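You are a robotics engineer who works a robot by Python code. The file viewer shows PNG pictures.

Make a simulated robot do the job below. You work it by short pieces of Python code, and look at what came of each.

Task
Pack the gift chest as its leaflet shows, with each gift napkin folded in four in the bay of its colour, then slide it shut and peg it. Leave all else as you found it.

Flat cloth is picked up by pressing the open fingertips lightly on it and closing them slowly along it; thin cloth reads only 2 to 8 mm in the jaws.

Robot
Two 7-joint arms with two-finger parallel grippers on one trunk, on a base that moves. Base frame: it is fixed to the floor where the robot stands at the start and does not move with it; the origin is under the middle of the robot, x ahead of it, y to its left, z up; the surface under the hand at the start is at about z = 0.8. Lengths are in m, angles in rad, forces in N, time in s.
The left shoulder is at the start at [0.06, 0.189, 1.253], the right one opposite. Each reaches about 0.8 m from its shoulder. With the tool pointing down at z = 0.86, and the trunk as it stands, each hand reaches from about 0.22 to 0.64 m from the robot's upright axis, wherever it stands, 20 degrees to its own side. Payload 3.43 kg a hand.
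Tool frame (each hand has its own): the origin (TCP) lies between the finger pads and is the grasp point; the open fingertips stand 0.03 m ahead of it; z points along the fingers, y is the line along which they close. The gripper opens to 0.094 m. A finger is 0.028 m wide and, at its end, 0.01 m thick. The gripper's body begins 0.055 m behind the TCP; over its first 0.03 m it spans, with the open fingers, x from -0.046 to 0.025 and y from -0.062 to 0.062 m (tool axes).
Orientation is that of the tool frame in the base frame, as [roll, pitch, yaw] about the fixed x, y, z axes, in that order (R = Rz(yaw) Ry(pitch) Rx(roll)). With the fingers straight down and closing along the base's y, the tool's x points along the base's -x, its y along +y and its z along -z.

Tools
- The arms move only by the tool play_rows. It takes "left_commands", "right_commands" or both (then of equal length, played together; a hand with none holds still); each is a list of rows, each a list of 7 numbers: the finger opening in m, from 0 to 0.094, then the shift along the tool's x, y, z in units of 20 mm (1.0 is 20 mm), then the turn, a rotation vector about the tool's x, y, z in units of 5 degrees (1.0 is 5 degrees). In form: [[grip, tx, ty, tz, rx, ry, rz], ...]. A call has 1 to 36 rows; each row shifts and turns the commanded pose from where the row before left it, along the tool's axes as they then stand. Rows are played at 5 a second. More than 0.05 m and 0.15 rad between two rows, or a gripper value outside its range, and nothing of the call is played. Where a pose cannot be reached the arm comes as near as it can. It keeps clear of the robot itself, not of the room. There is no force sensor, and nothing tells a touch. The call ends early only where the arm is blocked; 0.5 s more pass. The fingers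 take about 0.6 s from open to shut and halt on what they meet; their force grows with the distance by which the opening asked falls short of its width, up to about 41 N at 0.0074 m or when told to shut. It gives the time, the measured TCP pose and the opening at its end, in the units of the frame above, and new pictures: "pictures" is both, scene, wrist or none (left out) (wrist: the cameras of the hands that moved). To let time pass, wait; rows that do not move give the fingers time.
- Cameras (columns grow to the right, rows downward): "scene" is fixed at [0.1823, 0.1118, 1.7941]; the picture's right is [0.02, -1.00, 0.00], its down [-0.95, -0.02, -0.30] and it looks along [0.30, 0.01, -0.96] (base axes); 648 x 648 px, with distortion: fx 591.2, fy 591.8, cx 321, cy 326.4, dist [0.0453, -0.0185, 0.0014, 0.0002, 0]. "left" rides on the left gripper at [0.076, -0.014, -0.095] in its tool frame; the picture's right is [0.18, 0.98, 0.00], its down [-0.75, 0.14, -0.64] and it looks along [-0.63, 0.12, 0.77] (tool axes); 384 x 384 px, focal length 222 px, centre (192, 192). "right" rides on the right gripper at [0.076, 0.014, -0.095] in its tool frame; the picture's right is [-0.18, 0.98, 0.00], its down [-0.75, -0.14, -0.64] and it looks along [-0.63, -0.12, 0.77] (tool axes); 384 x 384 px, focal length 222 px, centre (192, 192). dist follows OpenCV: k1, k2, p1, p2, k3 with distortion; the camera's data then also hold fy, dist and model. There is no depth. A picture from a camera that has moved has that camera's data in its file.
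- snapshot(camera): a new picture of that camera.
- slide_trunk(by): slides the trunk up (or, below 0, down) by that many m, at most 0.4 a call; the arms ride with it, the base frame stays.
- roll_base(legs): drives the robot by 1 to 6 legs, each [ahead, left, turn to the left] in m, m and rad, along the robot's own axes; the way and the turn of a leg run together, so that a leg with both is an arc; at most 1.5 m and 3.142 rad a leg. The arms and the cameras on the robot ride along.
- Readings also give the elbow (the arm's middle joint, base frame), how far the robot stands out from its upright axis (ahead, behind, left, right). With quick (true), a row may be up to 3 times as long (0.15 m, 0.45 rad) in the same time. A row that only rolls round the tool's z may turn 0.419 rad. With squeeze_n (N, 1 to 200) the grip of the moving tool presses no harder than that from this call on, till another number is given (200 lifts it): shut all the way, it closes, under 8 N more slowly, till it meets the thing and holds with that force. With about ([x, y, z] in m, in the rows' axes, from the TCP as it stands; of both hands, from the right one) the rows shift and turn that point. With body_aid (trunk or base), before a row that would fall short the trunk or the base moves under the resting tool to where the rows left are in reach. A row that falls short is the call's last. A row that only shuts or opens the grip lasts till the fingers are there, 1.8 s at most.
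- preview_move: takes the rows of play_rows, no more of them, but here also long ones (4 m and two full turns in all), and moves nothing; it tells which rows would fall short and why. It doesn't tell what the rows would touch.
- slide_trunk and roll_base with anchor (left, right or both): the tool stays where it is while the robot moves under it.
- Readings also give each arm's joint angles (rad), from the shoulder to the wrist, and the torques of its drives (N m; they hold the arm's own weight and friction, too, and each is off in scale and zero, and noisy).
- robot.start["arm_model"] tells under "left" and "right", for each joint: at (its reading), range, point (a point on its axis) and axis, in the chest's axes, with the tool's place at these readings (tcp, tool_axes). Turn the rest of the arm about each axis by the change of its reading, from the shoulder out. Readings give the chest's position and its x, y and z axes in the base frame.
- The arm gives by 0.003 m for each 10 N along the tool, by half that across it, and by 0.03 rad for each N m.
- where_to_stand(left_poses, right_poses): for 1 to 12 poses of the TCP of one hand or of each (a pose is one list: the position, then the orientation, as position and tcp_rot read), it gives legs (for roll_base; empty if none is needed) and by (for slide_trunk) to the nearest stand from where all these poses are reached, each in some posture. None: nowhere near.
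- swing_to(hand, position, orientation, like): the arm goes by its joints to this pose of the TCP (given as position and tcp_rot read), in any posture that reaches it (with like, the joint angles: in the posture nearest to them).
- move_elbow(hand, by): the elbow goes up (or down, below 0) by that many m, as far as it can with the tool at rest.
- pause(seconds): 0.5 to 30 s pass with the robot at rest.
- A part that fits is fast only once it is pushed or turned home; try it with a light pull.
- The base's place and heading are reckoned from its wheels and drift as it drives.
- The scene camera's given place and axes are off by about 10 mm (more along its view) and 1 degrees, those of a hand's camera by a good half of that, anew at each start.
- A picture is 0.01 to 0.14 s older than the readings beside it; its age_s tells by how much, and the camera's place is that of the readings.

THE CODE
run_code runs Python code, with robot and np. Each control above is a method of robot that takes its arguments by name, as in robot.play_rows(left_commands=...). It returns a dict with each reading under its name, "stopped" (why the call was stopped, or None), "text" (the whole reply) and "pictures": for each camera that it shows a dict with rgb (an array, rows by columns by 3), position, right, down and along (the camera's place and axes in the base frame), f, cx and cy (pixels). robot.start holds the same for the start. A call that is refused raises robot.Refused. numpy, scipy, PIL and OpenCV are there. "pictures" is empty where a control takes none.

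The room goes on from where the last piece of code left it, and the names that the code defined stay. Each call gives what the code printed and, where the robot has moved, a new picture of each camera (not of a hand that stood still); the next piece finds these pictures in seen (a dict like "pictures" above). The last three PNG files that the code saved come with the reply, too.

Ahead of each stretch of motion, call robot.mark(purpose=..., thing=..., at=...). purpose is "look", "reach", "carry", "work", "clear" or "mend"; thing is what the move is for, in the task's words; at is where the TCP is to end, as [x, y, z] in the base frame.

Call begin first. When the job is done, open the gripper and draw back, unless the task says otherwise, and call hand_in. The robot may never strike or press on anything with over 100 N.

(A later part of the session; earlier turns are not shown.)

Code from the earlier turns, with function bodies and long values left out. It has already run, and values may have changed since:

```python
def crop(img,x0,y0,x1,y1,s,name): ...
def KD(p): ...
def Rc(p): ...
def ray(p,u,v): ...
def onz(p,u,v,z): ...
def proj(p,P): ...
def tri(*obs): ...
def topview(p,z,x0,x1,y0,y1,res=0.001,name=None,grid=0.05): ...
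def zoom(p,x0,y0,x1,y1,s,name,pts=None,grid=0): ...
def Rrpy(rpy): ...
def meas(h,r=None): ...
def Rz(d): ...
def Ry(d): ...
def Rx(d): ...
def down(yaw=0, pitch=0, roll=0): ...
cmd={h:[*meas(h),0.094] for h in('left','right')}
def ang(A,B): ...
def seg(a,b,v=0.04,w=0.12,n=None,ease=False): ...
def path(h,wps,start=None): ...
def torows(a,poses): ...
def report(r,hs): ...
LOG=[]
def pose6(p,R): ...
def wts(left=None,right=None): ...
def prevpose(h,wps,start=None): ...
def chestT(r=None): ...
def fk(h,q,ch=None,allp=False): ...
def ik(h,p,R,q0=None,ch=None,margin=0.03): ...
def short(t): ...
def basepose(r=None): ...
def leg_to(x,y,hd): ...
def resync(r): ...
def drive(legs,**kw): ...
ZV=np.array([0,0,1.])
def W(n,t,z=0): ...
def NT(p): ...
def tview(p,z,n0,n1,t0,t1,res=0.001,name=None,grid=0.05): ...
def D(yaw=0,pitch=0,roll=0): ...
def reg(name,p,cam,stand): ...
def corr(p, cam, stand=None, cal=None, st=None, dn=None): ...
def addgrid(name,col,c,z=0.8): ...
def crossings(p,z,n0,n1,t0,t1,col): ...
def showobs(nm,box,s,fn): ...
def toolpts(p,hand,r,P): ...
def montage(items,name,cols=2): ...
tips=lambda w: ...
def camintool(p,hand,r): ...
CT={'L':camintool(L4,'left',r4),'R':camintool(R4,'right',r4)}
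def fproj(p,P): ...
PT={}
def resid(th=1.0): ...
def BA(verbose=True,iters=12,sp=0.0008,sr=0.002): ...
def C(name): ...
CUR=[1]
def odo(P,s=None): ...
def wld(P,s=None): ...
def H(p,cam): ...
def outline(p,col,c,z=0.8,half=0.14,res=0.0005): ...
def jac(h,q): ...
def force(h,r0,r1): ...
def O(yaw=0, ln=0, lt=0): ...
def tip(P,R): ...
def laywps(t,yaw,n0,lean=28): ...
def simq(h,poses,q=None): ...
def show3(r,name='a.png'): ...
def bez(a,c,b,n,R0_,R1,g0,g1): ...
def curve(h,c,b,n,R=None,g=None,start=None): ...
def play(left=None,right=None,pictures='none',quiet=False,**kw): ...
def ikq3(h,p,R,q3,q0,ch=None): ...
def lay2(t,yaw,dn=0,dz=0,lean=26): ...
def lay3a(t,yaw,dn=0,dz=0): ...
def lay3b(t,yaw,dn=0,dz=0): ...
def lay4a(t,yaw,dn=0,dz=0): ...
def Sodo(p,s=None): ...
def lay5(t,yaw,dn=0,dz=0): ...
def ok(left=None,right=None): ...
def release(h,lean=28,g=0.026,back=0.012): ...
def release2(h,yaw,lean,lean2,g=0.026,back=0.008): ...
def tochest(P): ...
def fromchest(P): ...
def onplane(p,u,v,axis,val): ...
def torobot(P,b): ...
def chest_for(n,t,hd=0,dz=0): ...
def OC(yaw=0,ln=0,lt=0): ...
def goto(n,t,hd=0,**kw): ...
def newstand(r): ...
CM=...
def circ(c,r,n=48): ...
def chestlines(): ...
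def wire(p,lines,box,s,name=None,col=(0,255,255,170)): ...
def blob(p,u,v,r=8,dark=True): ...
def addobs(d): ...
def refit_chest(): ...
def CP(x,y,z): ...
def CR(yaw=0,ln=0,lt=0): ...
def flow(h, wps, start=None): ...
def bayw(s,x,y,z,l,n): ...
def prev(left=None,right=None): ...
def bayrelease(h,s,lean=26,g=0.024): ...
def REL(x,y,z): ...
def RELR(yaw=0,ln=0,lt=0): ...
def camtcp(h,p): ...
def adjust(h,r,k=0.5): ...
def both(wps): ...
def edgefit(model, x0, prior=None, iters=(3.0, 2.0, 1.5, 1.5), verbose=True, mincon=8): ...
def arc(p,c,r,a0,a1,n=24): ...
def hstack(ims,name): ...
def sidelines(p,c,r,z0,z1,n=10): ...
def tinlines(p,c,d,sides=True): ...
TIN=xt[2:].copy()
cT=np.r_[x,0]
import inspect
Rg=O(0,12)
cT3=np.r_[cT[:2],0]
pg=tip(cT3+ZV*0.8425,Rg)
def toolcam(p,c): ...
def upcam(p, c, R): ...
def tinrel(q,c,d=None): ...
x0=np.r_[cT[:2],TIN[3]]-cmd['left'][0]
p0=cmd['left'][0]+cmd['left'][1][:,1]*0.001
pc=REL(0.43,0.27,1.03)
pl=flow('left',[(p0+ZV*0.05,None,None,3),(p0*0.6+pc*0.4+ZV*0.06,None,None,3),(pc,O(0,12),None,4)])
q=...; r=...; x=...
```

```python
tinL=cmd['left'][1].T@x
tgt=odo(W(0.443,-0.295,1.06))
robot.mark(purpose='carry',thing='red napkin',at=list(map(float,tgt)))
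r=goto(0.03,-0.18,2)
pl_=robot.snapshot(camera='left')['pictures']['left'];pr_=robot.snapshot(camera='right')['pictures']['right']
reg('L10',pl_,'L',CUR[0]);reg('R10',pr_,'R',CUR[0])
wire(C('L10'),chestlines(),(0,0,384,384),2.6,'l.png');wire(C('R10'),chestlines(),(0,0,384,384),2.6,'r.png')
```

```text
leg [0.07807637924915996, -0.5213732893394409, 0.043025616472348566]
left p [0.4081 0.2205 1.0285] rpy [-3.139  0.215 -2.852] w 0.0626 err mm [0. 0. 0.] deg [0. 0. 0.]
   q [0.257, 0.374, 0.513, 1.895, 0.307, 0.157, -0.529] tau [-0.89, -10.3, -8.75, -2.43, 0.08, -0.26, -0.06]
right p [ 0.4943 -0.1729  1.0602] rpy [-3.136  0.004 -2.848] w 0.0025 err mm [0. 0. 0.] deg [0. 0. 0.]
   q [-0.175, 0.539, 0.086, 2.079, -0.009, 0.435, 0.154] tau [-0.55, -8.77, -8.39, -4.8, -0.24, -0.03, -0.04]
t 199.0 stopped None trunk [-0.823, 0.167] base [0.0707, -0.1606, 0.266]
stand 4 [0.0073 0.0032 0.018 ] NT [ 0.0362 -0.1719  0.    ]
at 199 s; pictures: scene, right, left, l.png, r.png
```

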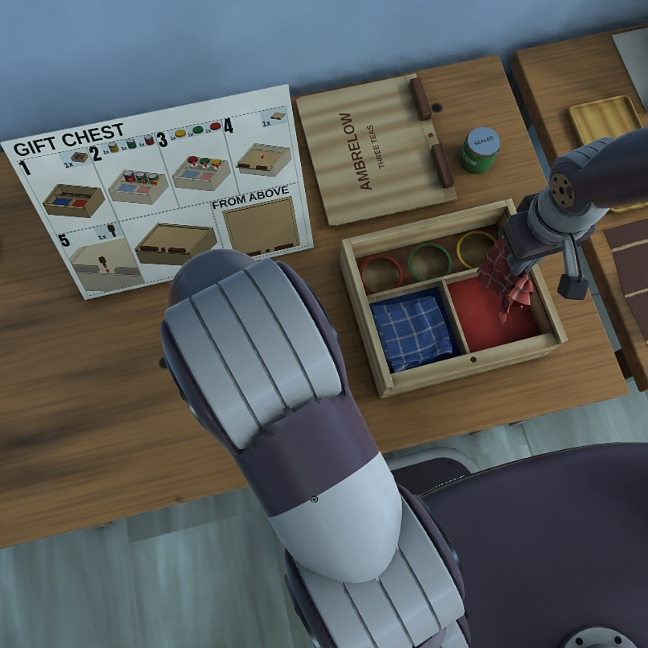

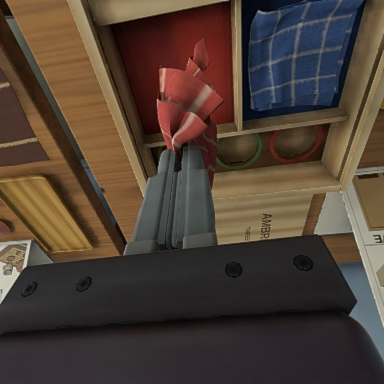

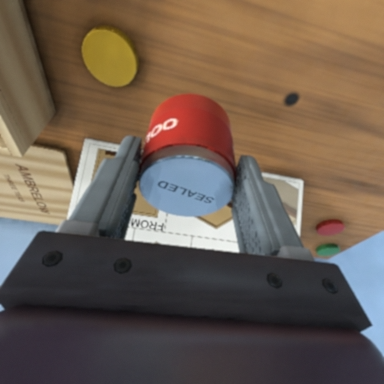

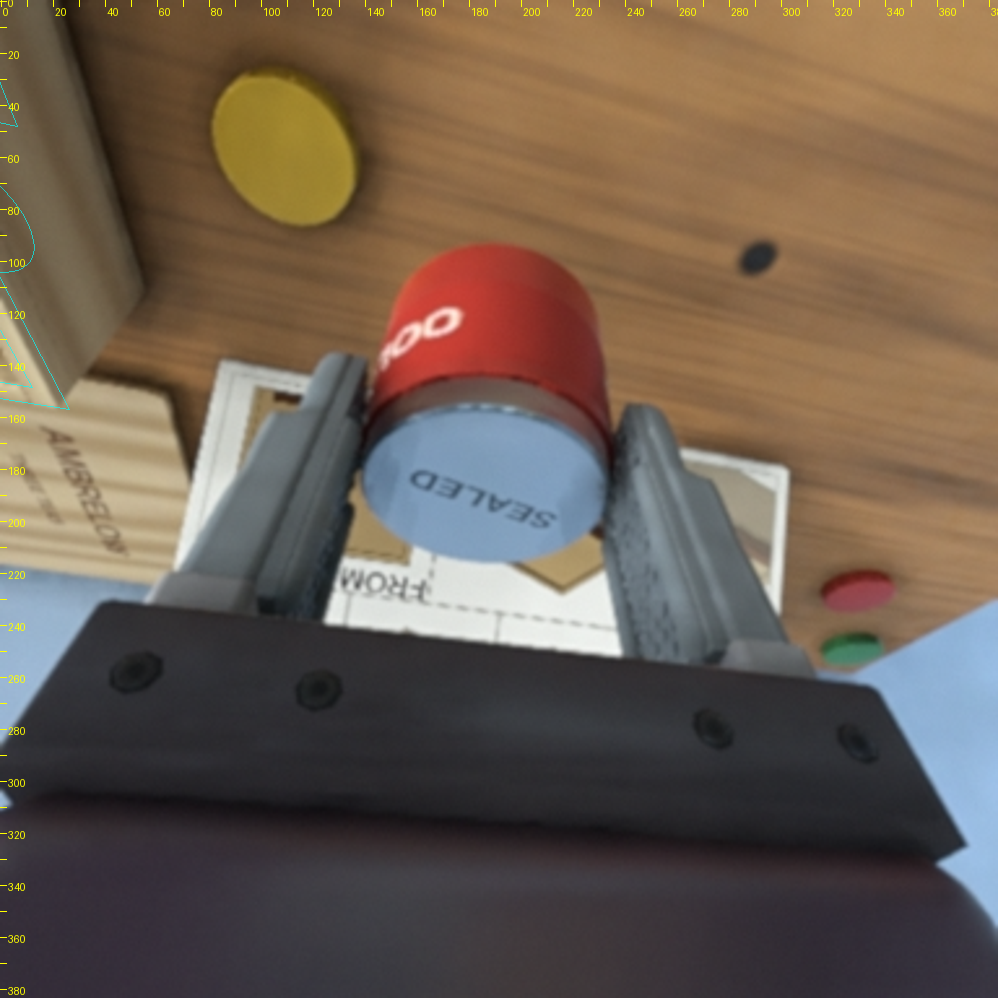

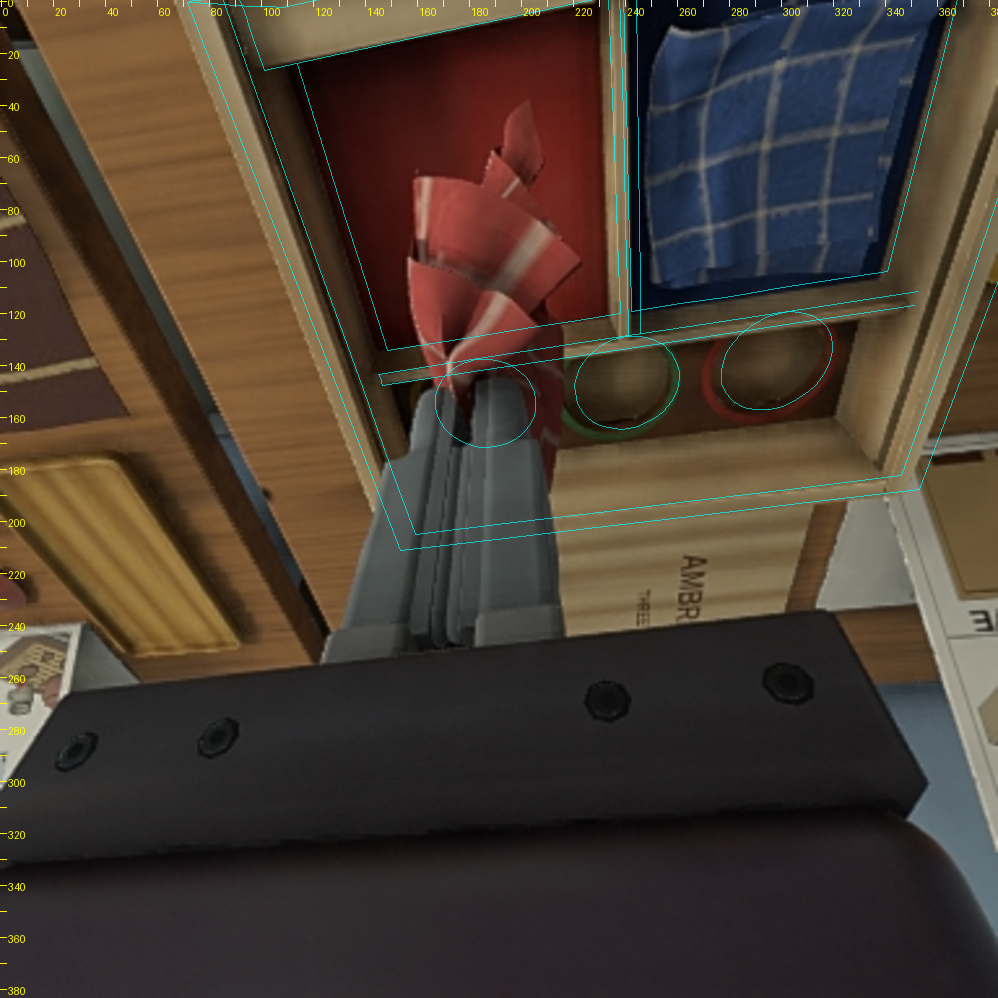

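```python
print({k:np.round(tochest(v),4) for k,v in PT.items() if not k.startswith(('red','blue'))})
print(CM)
```

```text
{'cFLt': array([-0.0001,  0.1482,  0.9051]), 'cFLti': array([-0.0001,  0.1363,  0.9052]), 'cFLb': array([0.0006, 0.146 , 0.7984]), 'cBLt': array([0.2564, 0.148 , 0.9052]), 'cFRt': array([ 0.0001, -0.1482,  0.9051]), 'cFRb': array([ 0.0013, -0.1485,  0.7986]), 'hole': array([0.0098, 0.0001, 0.8895]), 'lfR': array([0.2997, 0.1855, 0.8023]), 'lfL': array([0.3051, 0.6066, 0.8023]), 'tFR': array([-0.0968, -0.2657,  0.7983]), 'lidc': array([0.3302, 0.149 , 0.8165]), 'knot': array([0.157 , 0.4915, 0.7984]), 'lidhole': array([ 0.4605, -0.088 ,  0.819 ]), 'cFRti': array([-0.0001, -0.1365,  0.9052]), 'cBLi': array([0.2449, 0.1349, 0.9052]), 'bC': array([0.1557, 0.0017, 0.8425])}
{'W': 0.1482, 'Wi': 0.1362, 'D': 0.2565, 'Di': 0.245, 'zt': 0.9053, 'zf': 0.889, 'xf': 0.0213, 'xd0': 0.155, 'xd1': 0.162, 'zd': 0.874, 'zb': 0.845, 'zp': 0.84, 'xr': 0.203, 'yr': 0.0875}
at 199 s; pictures: none, as the robot has not moved
```

```python
def zpts(name,keys,r=16,s=9,out='a.png',cols=3):
    p=C(name);it=[]
    for k in keys:
        u,v=fproj(p,PT[k][None])[0];print(name,k,round(u,1),round(v,1))
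        x0=int(np.clip(u-r,0,p['rgb'].shape[1]-2*r));y0=int(np.clip(v-r,0,p['rgb'].shape[0]-2*r))
        it.append((p,(x0,y0,x0+2*r,y0+2*r),s,[(u,v)]))
    montage(it,out,cols=cols)
zpts('R10',['cBLt','bC','cFRti','cFRt'],out='a.png',cols=2,s=14)
zpts('L10',['cBLt','lidc','lfR','lfL','knot'],out='b.png',s=11)
```

```text
R10 cBLt 352.9 187.6
R10 bC 241.1 119.4
R10 cFRti 84.3 -2.7
R10 cFRt 71.7 0.6
L10 cBLt 26.1 157.0
L10 lidc 67.4 152.9
L10 lfR 88.7 137.9
L10 lfL 308.5 178.2
L10 knot 297.0 95.9
at 199 s; pictures: a.png, b.png
```

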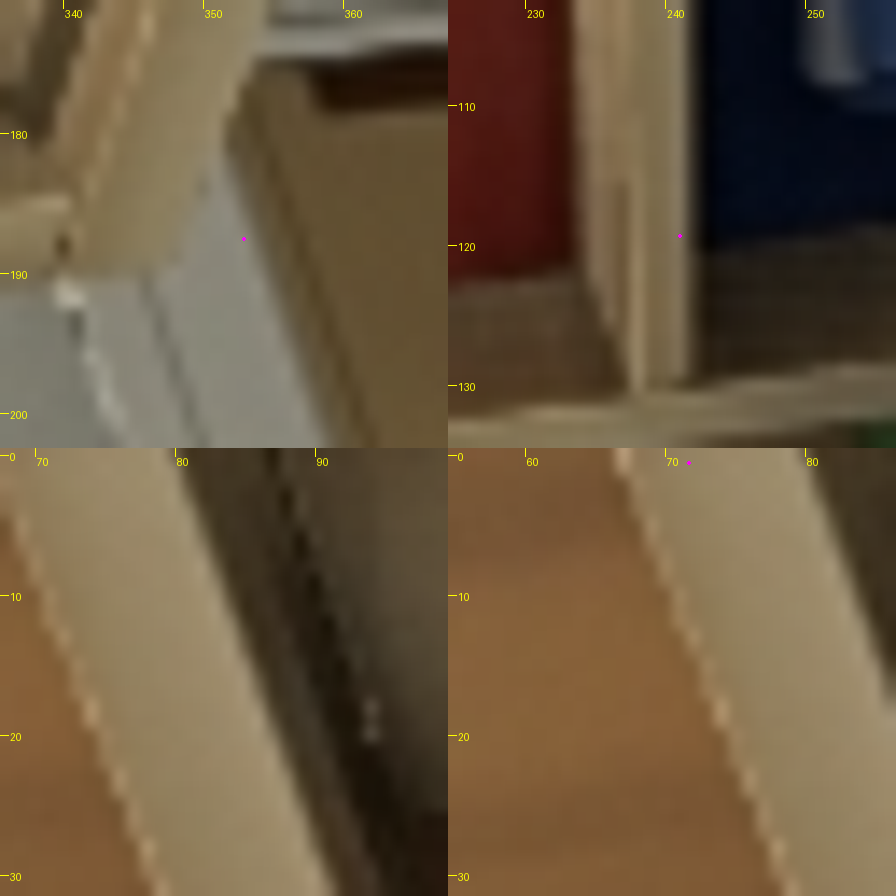

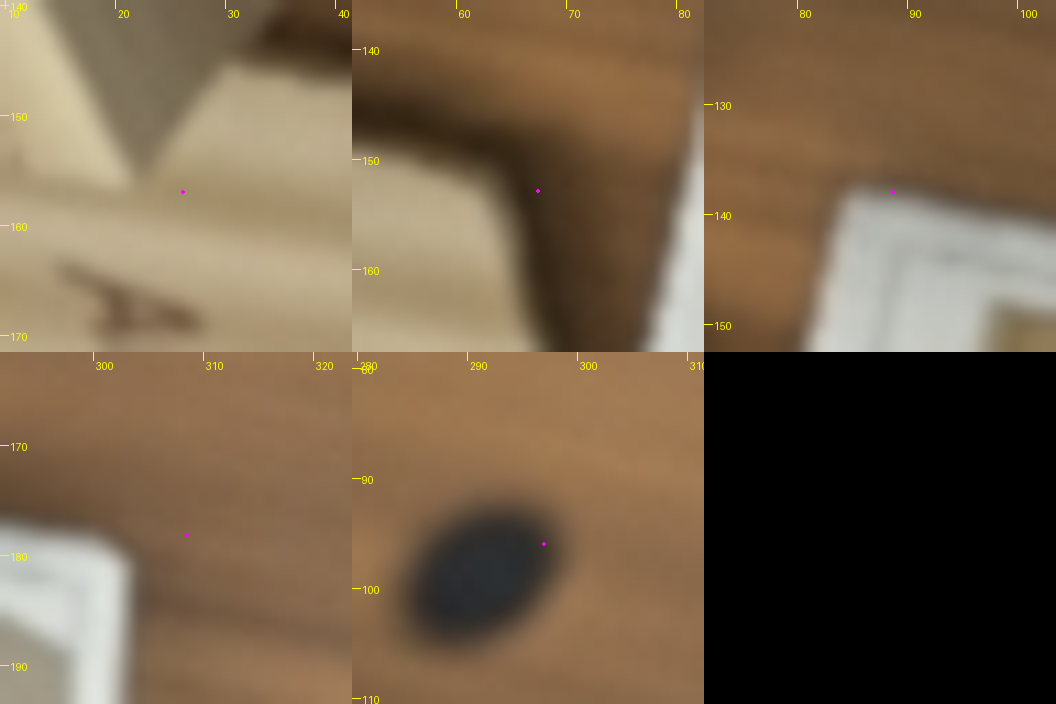

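```python
addobs({'cBLt':{'R10':(347.8,189.6),'L10':(21.8,156.7)},'lidc':{'L10':(63.4,151.8)},'lfR':{'L10':(84.1,137.0)},'lfL':{'L10':(303.6,179.2)},'knot':{'L10':tuple(blob(pl_,291,99,11))}})
BA()
refit_chest()
wire(C('R10'),chestlines(),(40,0,384,230),3.2,'r.png')
```

```text
S deg [-0.644  -0.0749 -0.6216] mm [  5.0073   8.5236 -12.9606] sd [0.19 0.13 0.09] [2.5 3.2 1.6]
L deg [0.3463 0.3144 0.0222] mm [ 2.6975 -1.6786 -3.1642] sd [0.11 0.09 0.08] [0.3 0.4 0.8]
R deg [ 0.2471 -0.1583 -0.2251] mm [ 6.8977 -2.0485 -3.7169] sd [0.12 0.13 0.1 ] [0.4 0.5 0.8]
stands {0: array([0., 0., 0.]), 1: array([-0.0032, -0.0014,  0.0107]), 2: array([0.0075, 0.0035, 0.0175]), 3: array([-0.005 , -0.004 ,  0.0245]), 4: array([0.0064, 0.0029, 0.0295])}
ztab,zcloth,finger [0.7985 0.7995 0.0138 0.03   0.0006] sd [0.0013 0.0009 0.0001 0.0005 0.0002]
{'L0': 0.21, 'L1': 0.05, 'L10': 0.26, 'L2': 0.04, 'L3': 0.07, 'L4': 0.05, 'L8': 0.16, 'R0': 0.22, 'R10': 0.12, 'R2': 0.05, 'R4': 0.12, 'R5': 0.14, 'R7': 0.25, 'R8': 0.07, 'R9': 0.24, 'S0': 0.05, 'S1': 0.11, 'S7': 0.25, 'fL': 0.66, 'fR': 0.48}
{'L0': [0.4, 0.9, -1.3, 0.4, -0.1, 0.7], 'L1': [1.0, -1.2, 0.2, -0.4, -0.5, 0.6], 'L10': [-1.2, 0.1, -0.4, 0.0, 0.3, -0.0], 'L2': [0.2, -0.9, -0.2, -0.3, 0.0, -0.2], 'L3': [-0.3, 0.2, 0.3, 0.3, 0.2, -0.3], 'L4': [0.2, 0.7, -0.2, 0.1, 0.1, -0.4], 'L8': [0.0, 0.5, -0.1, 0.2, -0.1, 0.4], 'R0': [1.0, -0.5, 0.3, -0.1, -0.3, -0.1], 'R10': [0.5, -0.3, -0.4, -0.1, -0.3, 0.1], 'R2': [0.1, -0.1, 0.8, -0.0, -0.1, -0.4], 'R4': [-0.4, 0.5, 0.2, -0.4, 0.1, -0.0], 'R5': [-0.4, -0.6, -0.3, -0.3, 0.3, -0.1], 'R7': [0.8, -0.9, 0.1, -0.5, -0.4, -0.0], 'R8': [0.2, -0.3, -0.2, -0.2, -0.1, -0.1], 'R9': [-1.1, 0.1, 0.0, -0.0, 0.4, -0.5]}
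outliers []
16.863877235581 [ 0.3422 -0.2235  0.    ]
at 199 s; pictures: r.png
```

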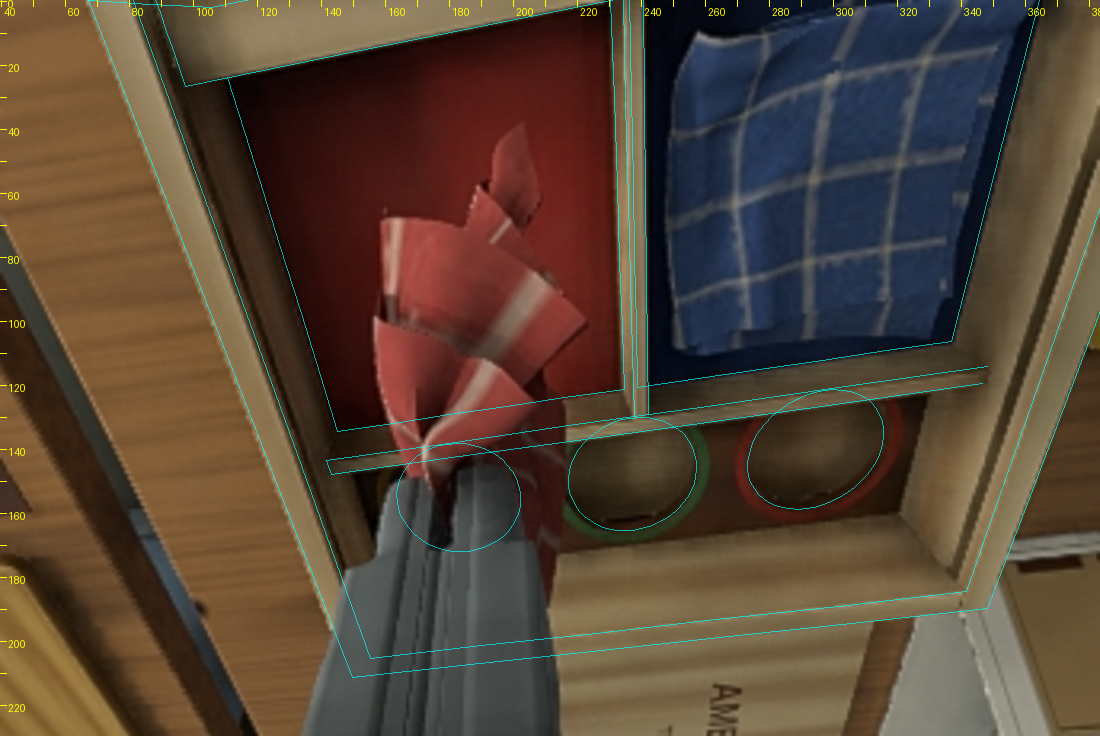

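```python
ps=robot.snapshot(camera='scene')['pictures']['scene']
zoom(ps,430,190,600,360,6,'a.png',grid=10)
zoom(pr_,130,25,250,200,6,'b.png',grid=10)
print(tochest(wld(cmd['right'][0])),tochest(wld(cmd['left'][0])))
print(len(LOG),[(i,round(l['clock'],1),list(l['pictures'])) for i,l in enumerate(LOG)])
```

```text
[ 0.101  -0.0587  1.0602] [0.1208 0.3436 1.0285]
53 [(0, 3.8, ['scene', 'left']), (1, 6.9, ['scene']), (2, 9.9, ['left']), (3, 14.3, ['scene', 'right', 'left']), (4, 22.3, ['scene', 'right', 'left']), (5, 24.6, ['scene', 'right', 'left']), (6, 28.4, ['scene', 'right', 'left']), (7, 33.6, ['scene', 'right', 'left']), (8, 37.2, ['right', 'left']), (9, 41.7, ['right', 'left']), (10, 46.7, ['right', 'left']), (11, 52.2, ['right', 'left']), (12, 54.7, ['scene', 'right', 'left']), (13, 57.2, ['scene', 'right', 'left']), (14, 59.9, ['scene', 'right', 'left']), (15, 61.0, ['scene', 'right', 'left']), (16, 63.2, ['scene', 'right', 'left']), (17, 64.8, ['scene', 'right', 'left']), (18, 66.4, ['scene', 'right', 'left']), (19, 71.7, ['scene', 'right', 'left']), (20, 74.3, ['right', 'left']), (21, 76.5, ['scene', 'right']), (22, 86.8, ['scene', 'right', 'left']), (23, 90.8, ['scene', 'right', 'left']), (24, 94.9, ['scene']), (25, 99.4, ['scene', 'right', 'left']), (26, 102.2, ['scene', 'right']), (27, 105.4, ['scene', 'right']), (28, 111.9, ['scene', 'right', 'left']), (29, 114.6, ['scene', 'left']), (30, 118.4, ['scene', 'left']), (31, 121.7, ['scene']), (32, 125.7, ['scene']), (33, 135.0, ['scene', 'right']), (34, 138.7, ['scene', 'right', 'left']), (35, 141.8, ['right', 'left']), (36, 145.2, ['left']), (37, 147.5, ['right', 'left']), (38, 150.7, ['right', 'left']), (39, 153.2, ['right', 'left']), (40, 157.1, ['right']), (41, 161.0, ['scene', 'right', 'left']), (42, 169.3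, ['scene', 'right', 'left']), (43, 171.2, ['scene', 'right', 'left']), (44, 173.5, ['right', 'left']), (45, 177.3, ['scene', 'right', 'left']), (46, 180.3, ['right', 'left']), (47, 181.1, ['right']), (48, 184.9, ['right']), (49, 188.9, ['scene', 'right', 'left']), (50, 191.5, ['left']), (51, 195.7, ['left']), (52, 199.0, ['scene'])]
at 199 s; pictures: a.png, b.png
```

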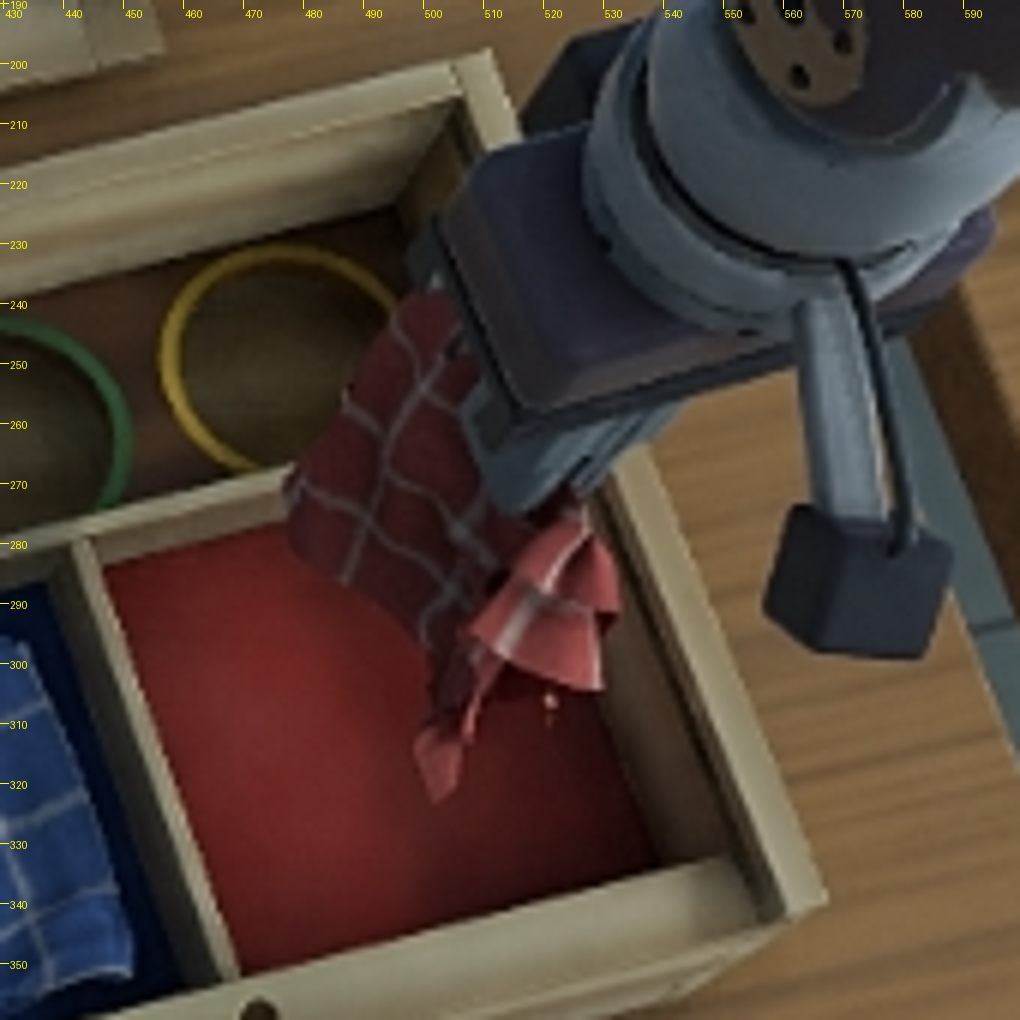

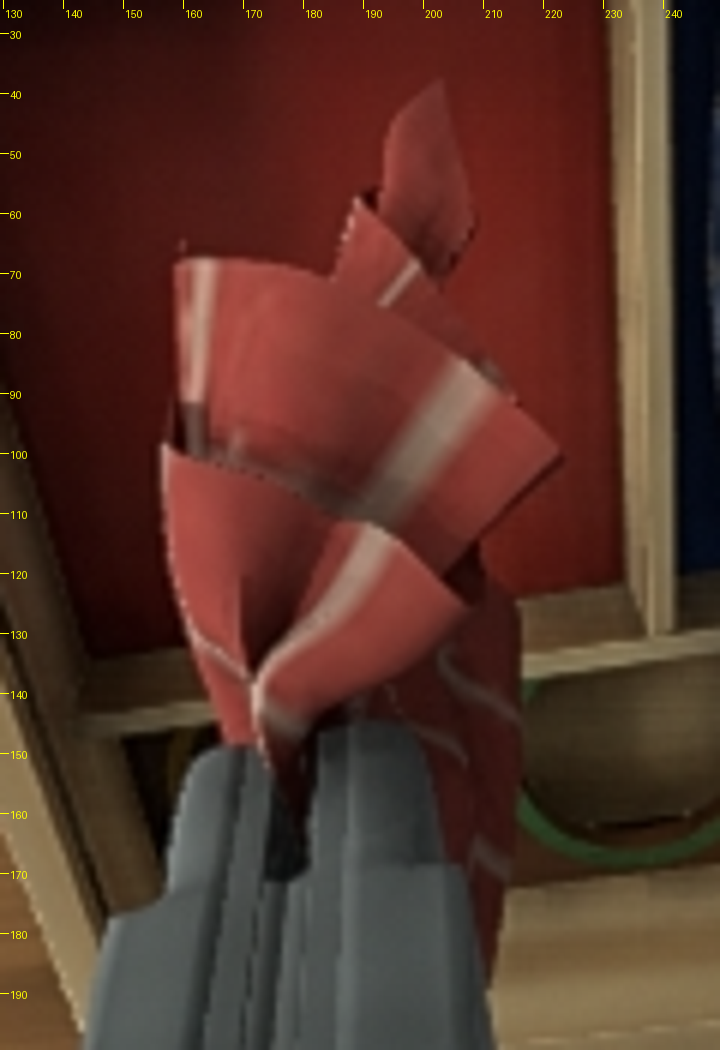

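```python
it=[]
for i,c in [(25,'left'),(25,'right'),(26,'right'),(27,'right'),(28,'left'),(29,'left'),(30,'left'),(48,'right'),(49,'right')]:
    it.append((LOG[i]['pictures'][c],(40,0,340,220),1.5,None))
montage(it,'a.png',cols=3)
it=[(LOG[i]['pictures']['scene'],(330,190,630,410),1.5,None) for i in(25,26,27,28,29,30)]
montage(it,'b.png',cols=3)
S=corr(ps,'S')
for a,b in [((502,323),(203,38)),((508,295),(223,100)),((530,304),(159,68))]:
    P,e=tri((S,*a),(C('R10'),*b));print(tochest(P),e)
```

```text
[ 0.0398 -0.038   0.9592] [0.0001, 0.0001]
[ 0.0615 -0.0321  1.0308] [0.0007, 0.0007]
[ 0.0457 -0.0663  1.0086] [0.0002, 0.0002]
at 199 s; pictures: a.png, b.png
```

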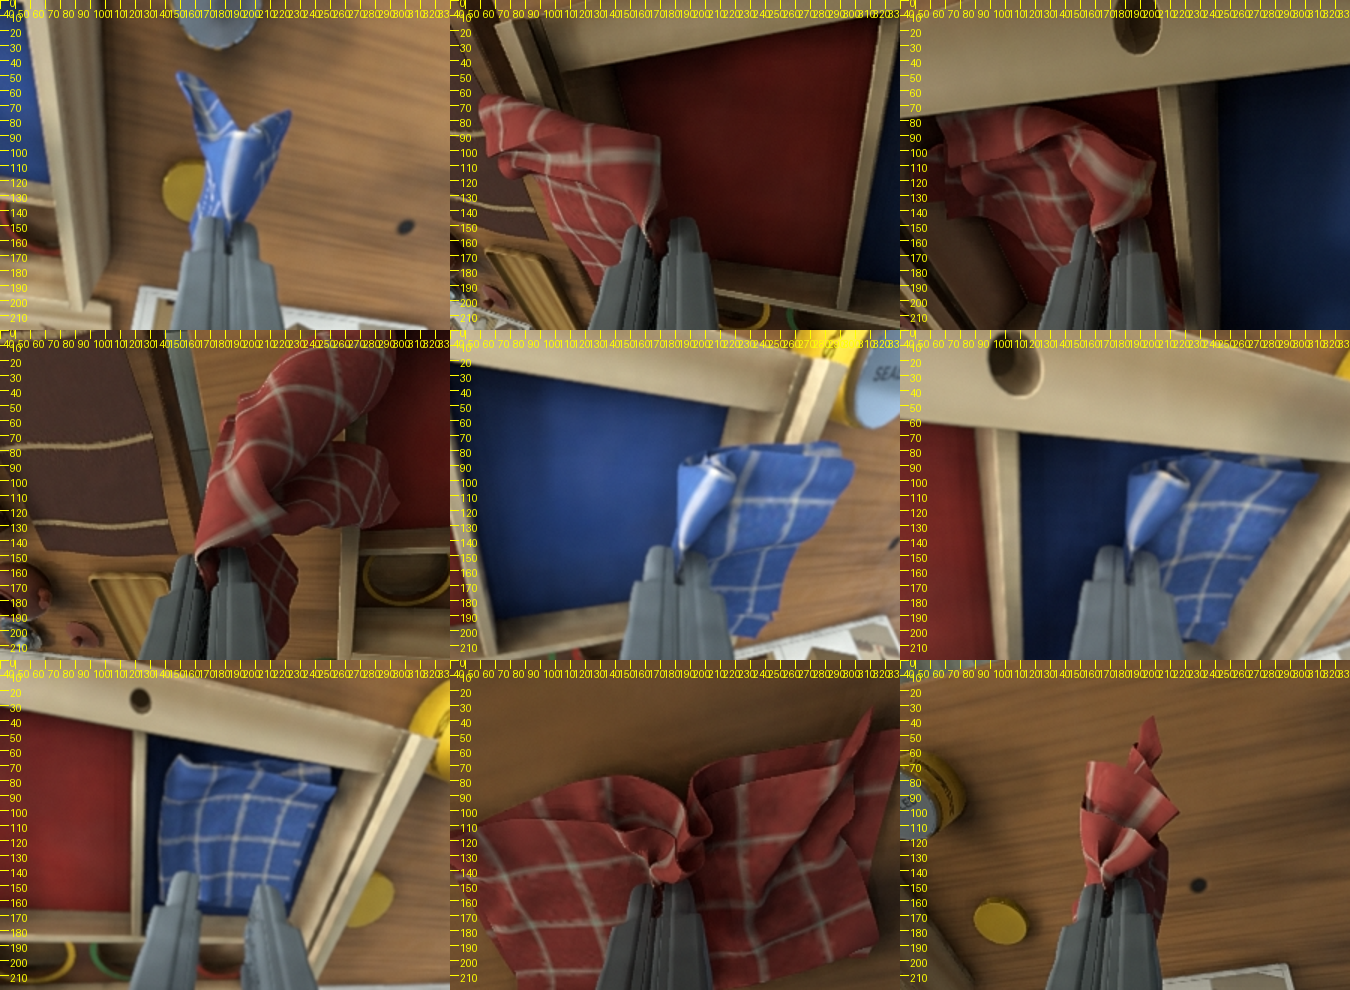

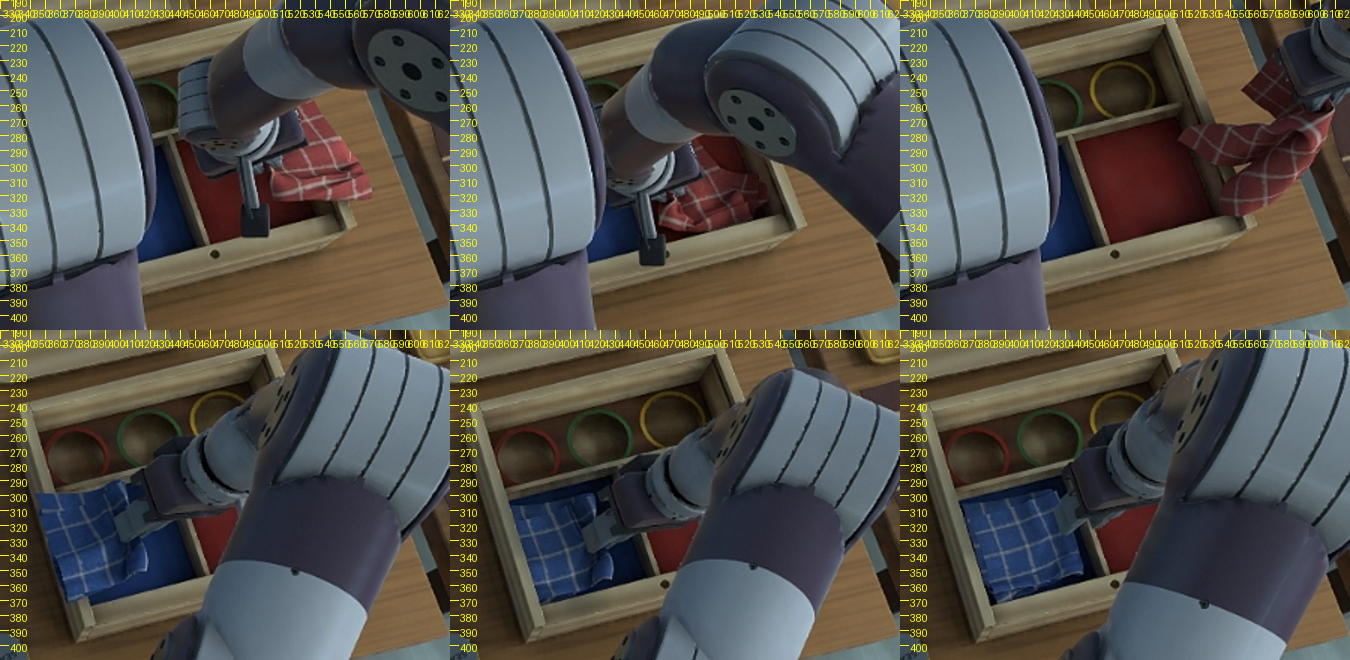

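```python
s=-1;xb=0.089
wp=[bayw(s,0.095,0.15,1.024,6,4),bayw(s,xb,0.215,1.005,12,3),bayw(s,xb,0.213,0.980,16,3),bayw(s,xb,0.136,0.963,25,5),bayw(s,xb,0.097,0.941,26,3),bayw(s,xb,0.082,0.918,26,3)]
pr=flow('right',wp)
Q=simq('right',pr);print(np.round(Q[::3],2))
if ok(None,pr):
    robot.mark(purpose='carry',thing='red napkin',at=list(map(float,pr[-1][0])))
    r=play(right=pr,pictures='both')
    montage([(r['pictures']['right'],(0,0,300,230),3,None),(r['pictures']['scene'],(430,220,610,380),4.3,None)],'a.png',cols=2)
```

```text
[[-0.12  0.53  0.1   2.08 -0.07  0.43  0.16  0.  ]
 [ 0.02  0.53  0.13  2.1  -0.26  0.4   0.22  0.  ]
 [ 0.15  0.57  0.17  2.08 -0.62  0.36  0.44  0.  ]
 [ 0.09  0.62  0.24  2.04 -0.91  0.35  0.78  0.  ]
 [-0.09  0.67  0.25  2.02 -1.01  0.44  1.07  0.  ]
 [-0.28  0.75  0.23  1.96 -0.94  0.53  1.18  0.  ]
 [-0.37  0.83  0.25  1.88 -0.9   0.55  1.23  0.  ]]
every row is in reach
right p [ 0.4855 -0.1876  0.9456] rpy [-2.694 -0.003 -2.877] w 0.0025 err mm [ 0.1 -1.7  0.6] deg [ 0.3   0.26 -0.01]
   q [-0.396, 0.763, 0.449, 1.723, -0.852, 0.562, 1.206] tau [-0.7, -10.44, -8.34, -2.56, -0.31, 0.28, -0.06]
t 203.8 stopped None trunk [-0.823, 0.167] base [0.0707, -0.1606, 0.266]
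at 204 s; pictures: scene, right, a.png
```

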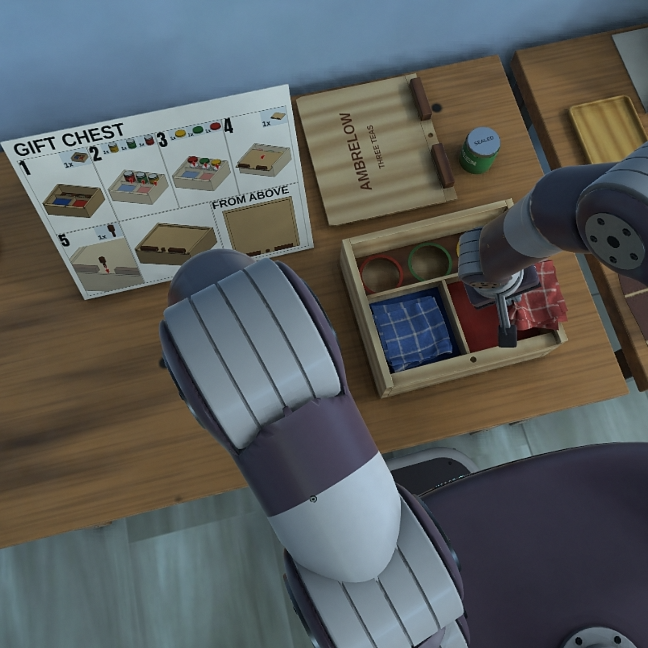

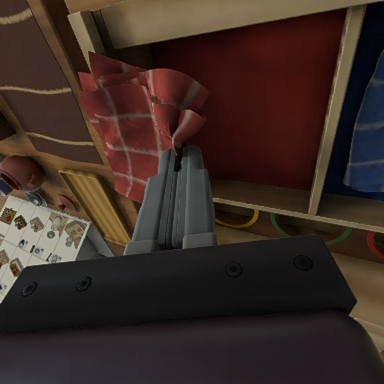

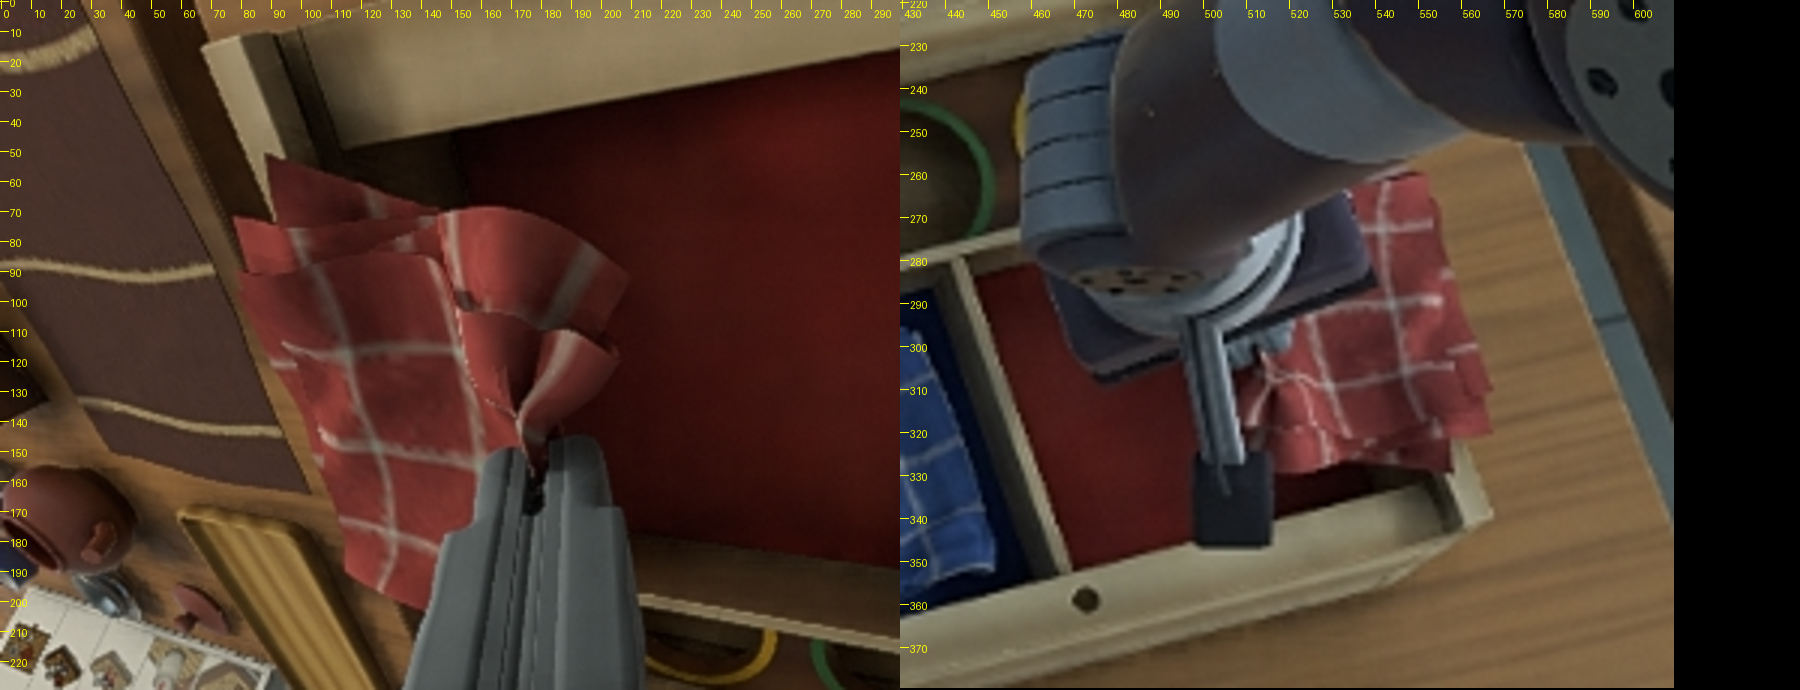

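```python
Rr=corr(r['pictures']['right'],'R',CUR[0]);S=corr(r['pictures']['scene'],'S')
for a,b in [((557,329),(88,51)),((566,320),(78,72)),((550,260),(115,188))]:
    P,e=tri((S,*a),(Rr,*b));print(tochest(P),e)
for a in [(550,260),(535,262),(557,329),(515,329)]: print(a,tochest(onz(S,*a,0.91)))
for b in [(142,204),(115,188)]: print(b,tochest(onz(Rr,*b,0.91)))
print(tochest(wld(meas('right',r)[0]+0.03*meas('right',r)[1][:,2])))
```

```text
[ 0.0184 -0.1359  0.9104] [0.0008, 0.0008]
[ 0.0291 -0.1563  0.9077] [0.0008, 0.0008]
[ 0.128  -0.1669  0.9154] [0.0024, 0.0024]
(550, 260) [ 0.1314 -0.1681  0.91  ]
(535, 262) [ 0.1343 -0.1435  0.91  ]
(557, 329) [ 0.0193 -0.1363  0.91  ]
(515, 329) [ 0.0359 -0.0733  0.91  ]
(142, 204) [ 0.1475 -0.1484  0.91  ]
(115, 188) [ 0.1322 -0.1767  0.91  ]
[ 0.0886 -0.0835  0.9186]
at 204 s; pictures: none, as the robot has not moved
```

```python
xb=0.0915
pr=flow('right',[bayw(s,xb,0.074,0.885,26,3),bayw(s,xb,0.066,0.866,26,3),bayw(s,xb,0.050,0.859,26,2)])
if ok(None,pr):
    robot.mark(purpose='carry',thing='red napkin',at=list(map(float,pr[-1][0])))
    r=play(right=pr,pictures='both')
    montage([(r['pictures']['right'],(0,0,300,230),3,None),(r['pictures']['scene'],(430,220,610,380),4.3,None)],'a.png',cols=2)
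```

```text
every row is in reach
right p [ 0.4788 -0.1544  0.8854] rpy [-2.694 -0.003 -2.877] w 0.0025 err mm [-0.6 -0.1 -0.6] deg [ 0.3   0.26 -0.01]
   q [-0.475, 0.969, 0.454, 1.534, -0.819, 0.559, 1.257] tau [-0.58, -11.18, -8.2, -2.48, -0.29, 0.29, -0.07]
t 206.1 stopped None trunk [-0.823, 0.167] base [0.0707, -0.1606, 0.266]
at 206 s; pictures: scene, right, a.png
```

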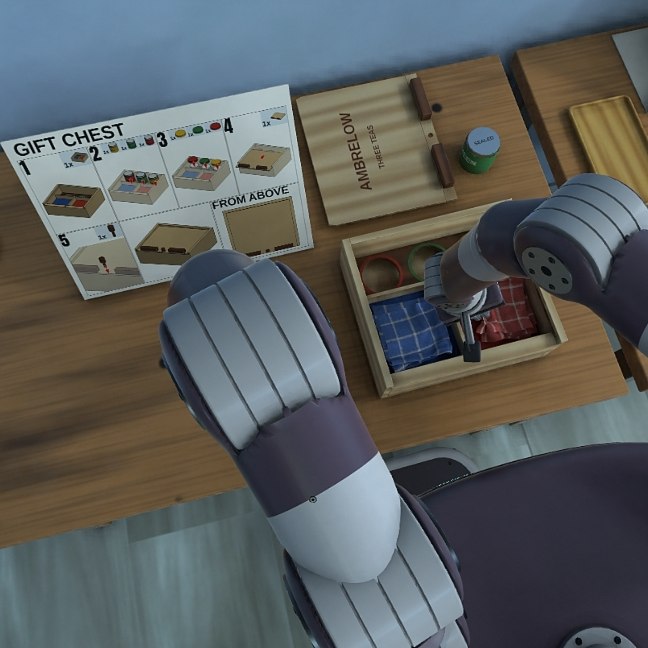

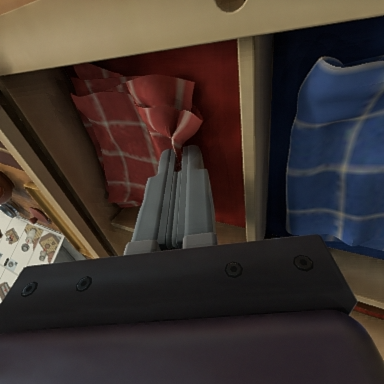

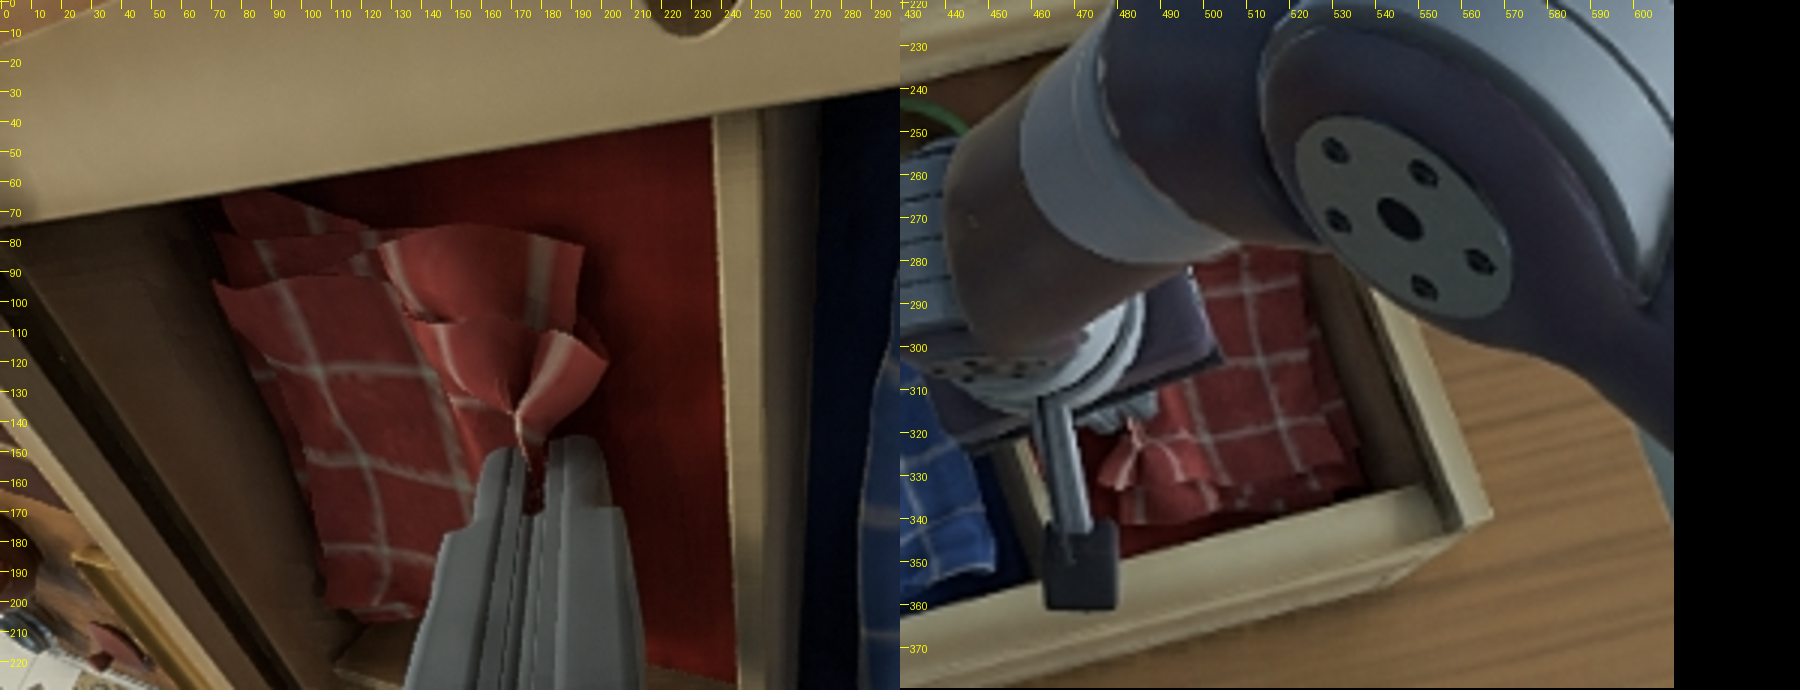

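```python
pr=flow('right',[bayw(s,0.090,0.036,0.856,26,3)])
st=pr[-1]
sv=cmd['right'];cmd['right']=list(st);rel=bayrelease('right',s);cmd['right']=sv
pr2=path('right',rel,start=st)
pr3=flow('right',[(CP(0.11,-0.03,0.985),CR(0,0,-15),0.04,3),(CP(0.14,-0.09,1.02),CR(0,5,0),0.06,4)],start=pr2[-1])
if ok(None,pr+pr2+pr3):
    robot.mark(purpose='carry',thing='red napkin',at=list(map(float,pr[-1][0])))
    r=play(right=pr,quiet=True)
    if r['ok']:
        robot.mark(purpose='clear',thing='red napkin',at=list(map(float,pr3[-1][0])))
        r=play(right=pr2+pr3,pictures='both')
        montage([(r['pictures']['right'],(60,0,384,230),3,None),(r['pictures']['scene'],(400,220,580,380),4.3,None)],'a.png',cols=2)
```

```text
every row is in reach
right p [ 0.5406 -0.195   1.0191] rpy [ 3.138  0.089 -2.878] w 0.0597 err mm [ 0.4 -2.1 -0.9] deg [ 0.22 -0.04 -0.05]
   q [-0.075, 0.581, 0.276, 1.888, -0.007, 0.305, 0.082] tau [-1.1, -10.05, -8.94, -4.1, -0.17, -0.2, -0.06]
t 210.8 stopped None trunk [-0.823, 0.167] base [0.0707, -0.1606, 0.266]
at 211 s; pictures: scene, right, a.png
```

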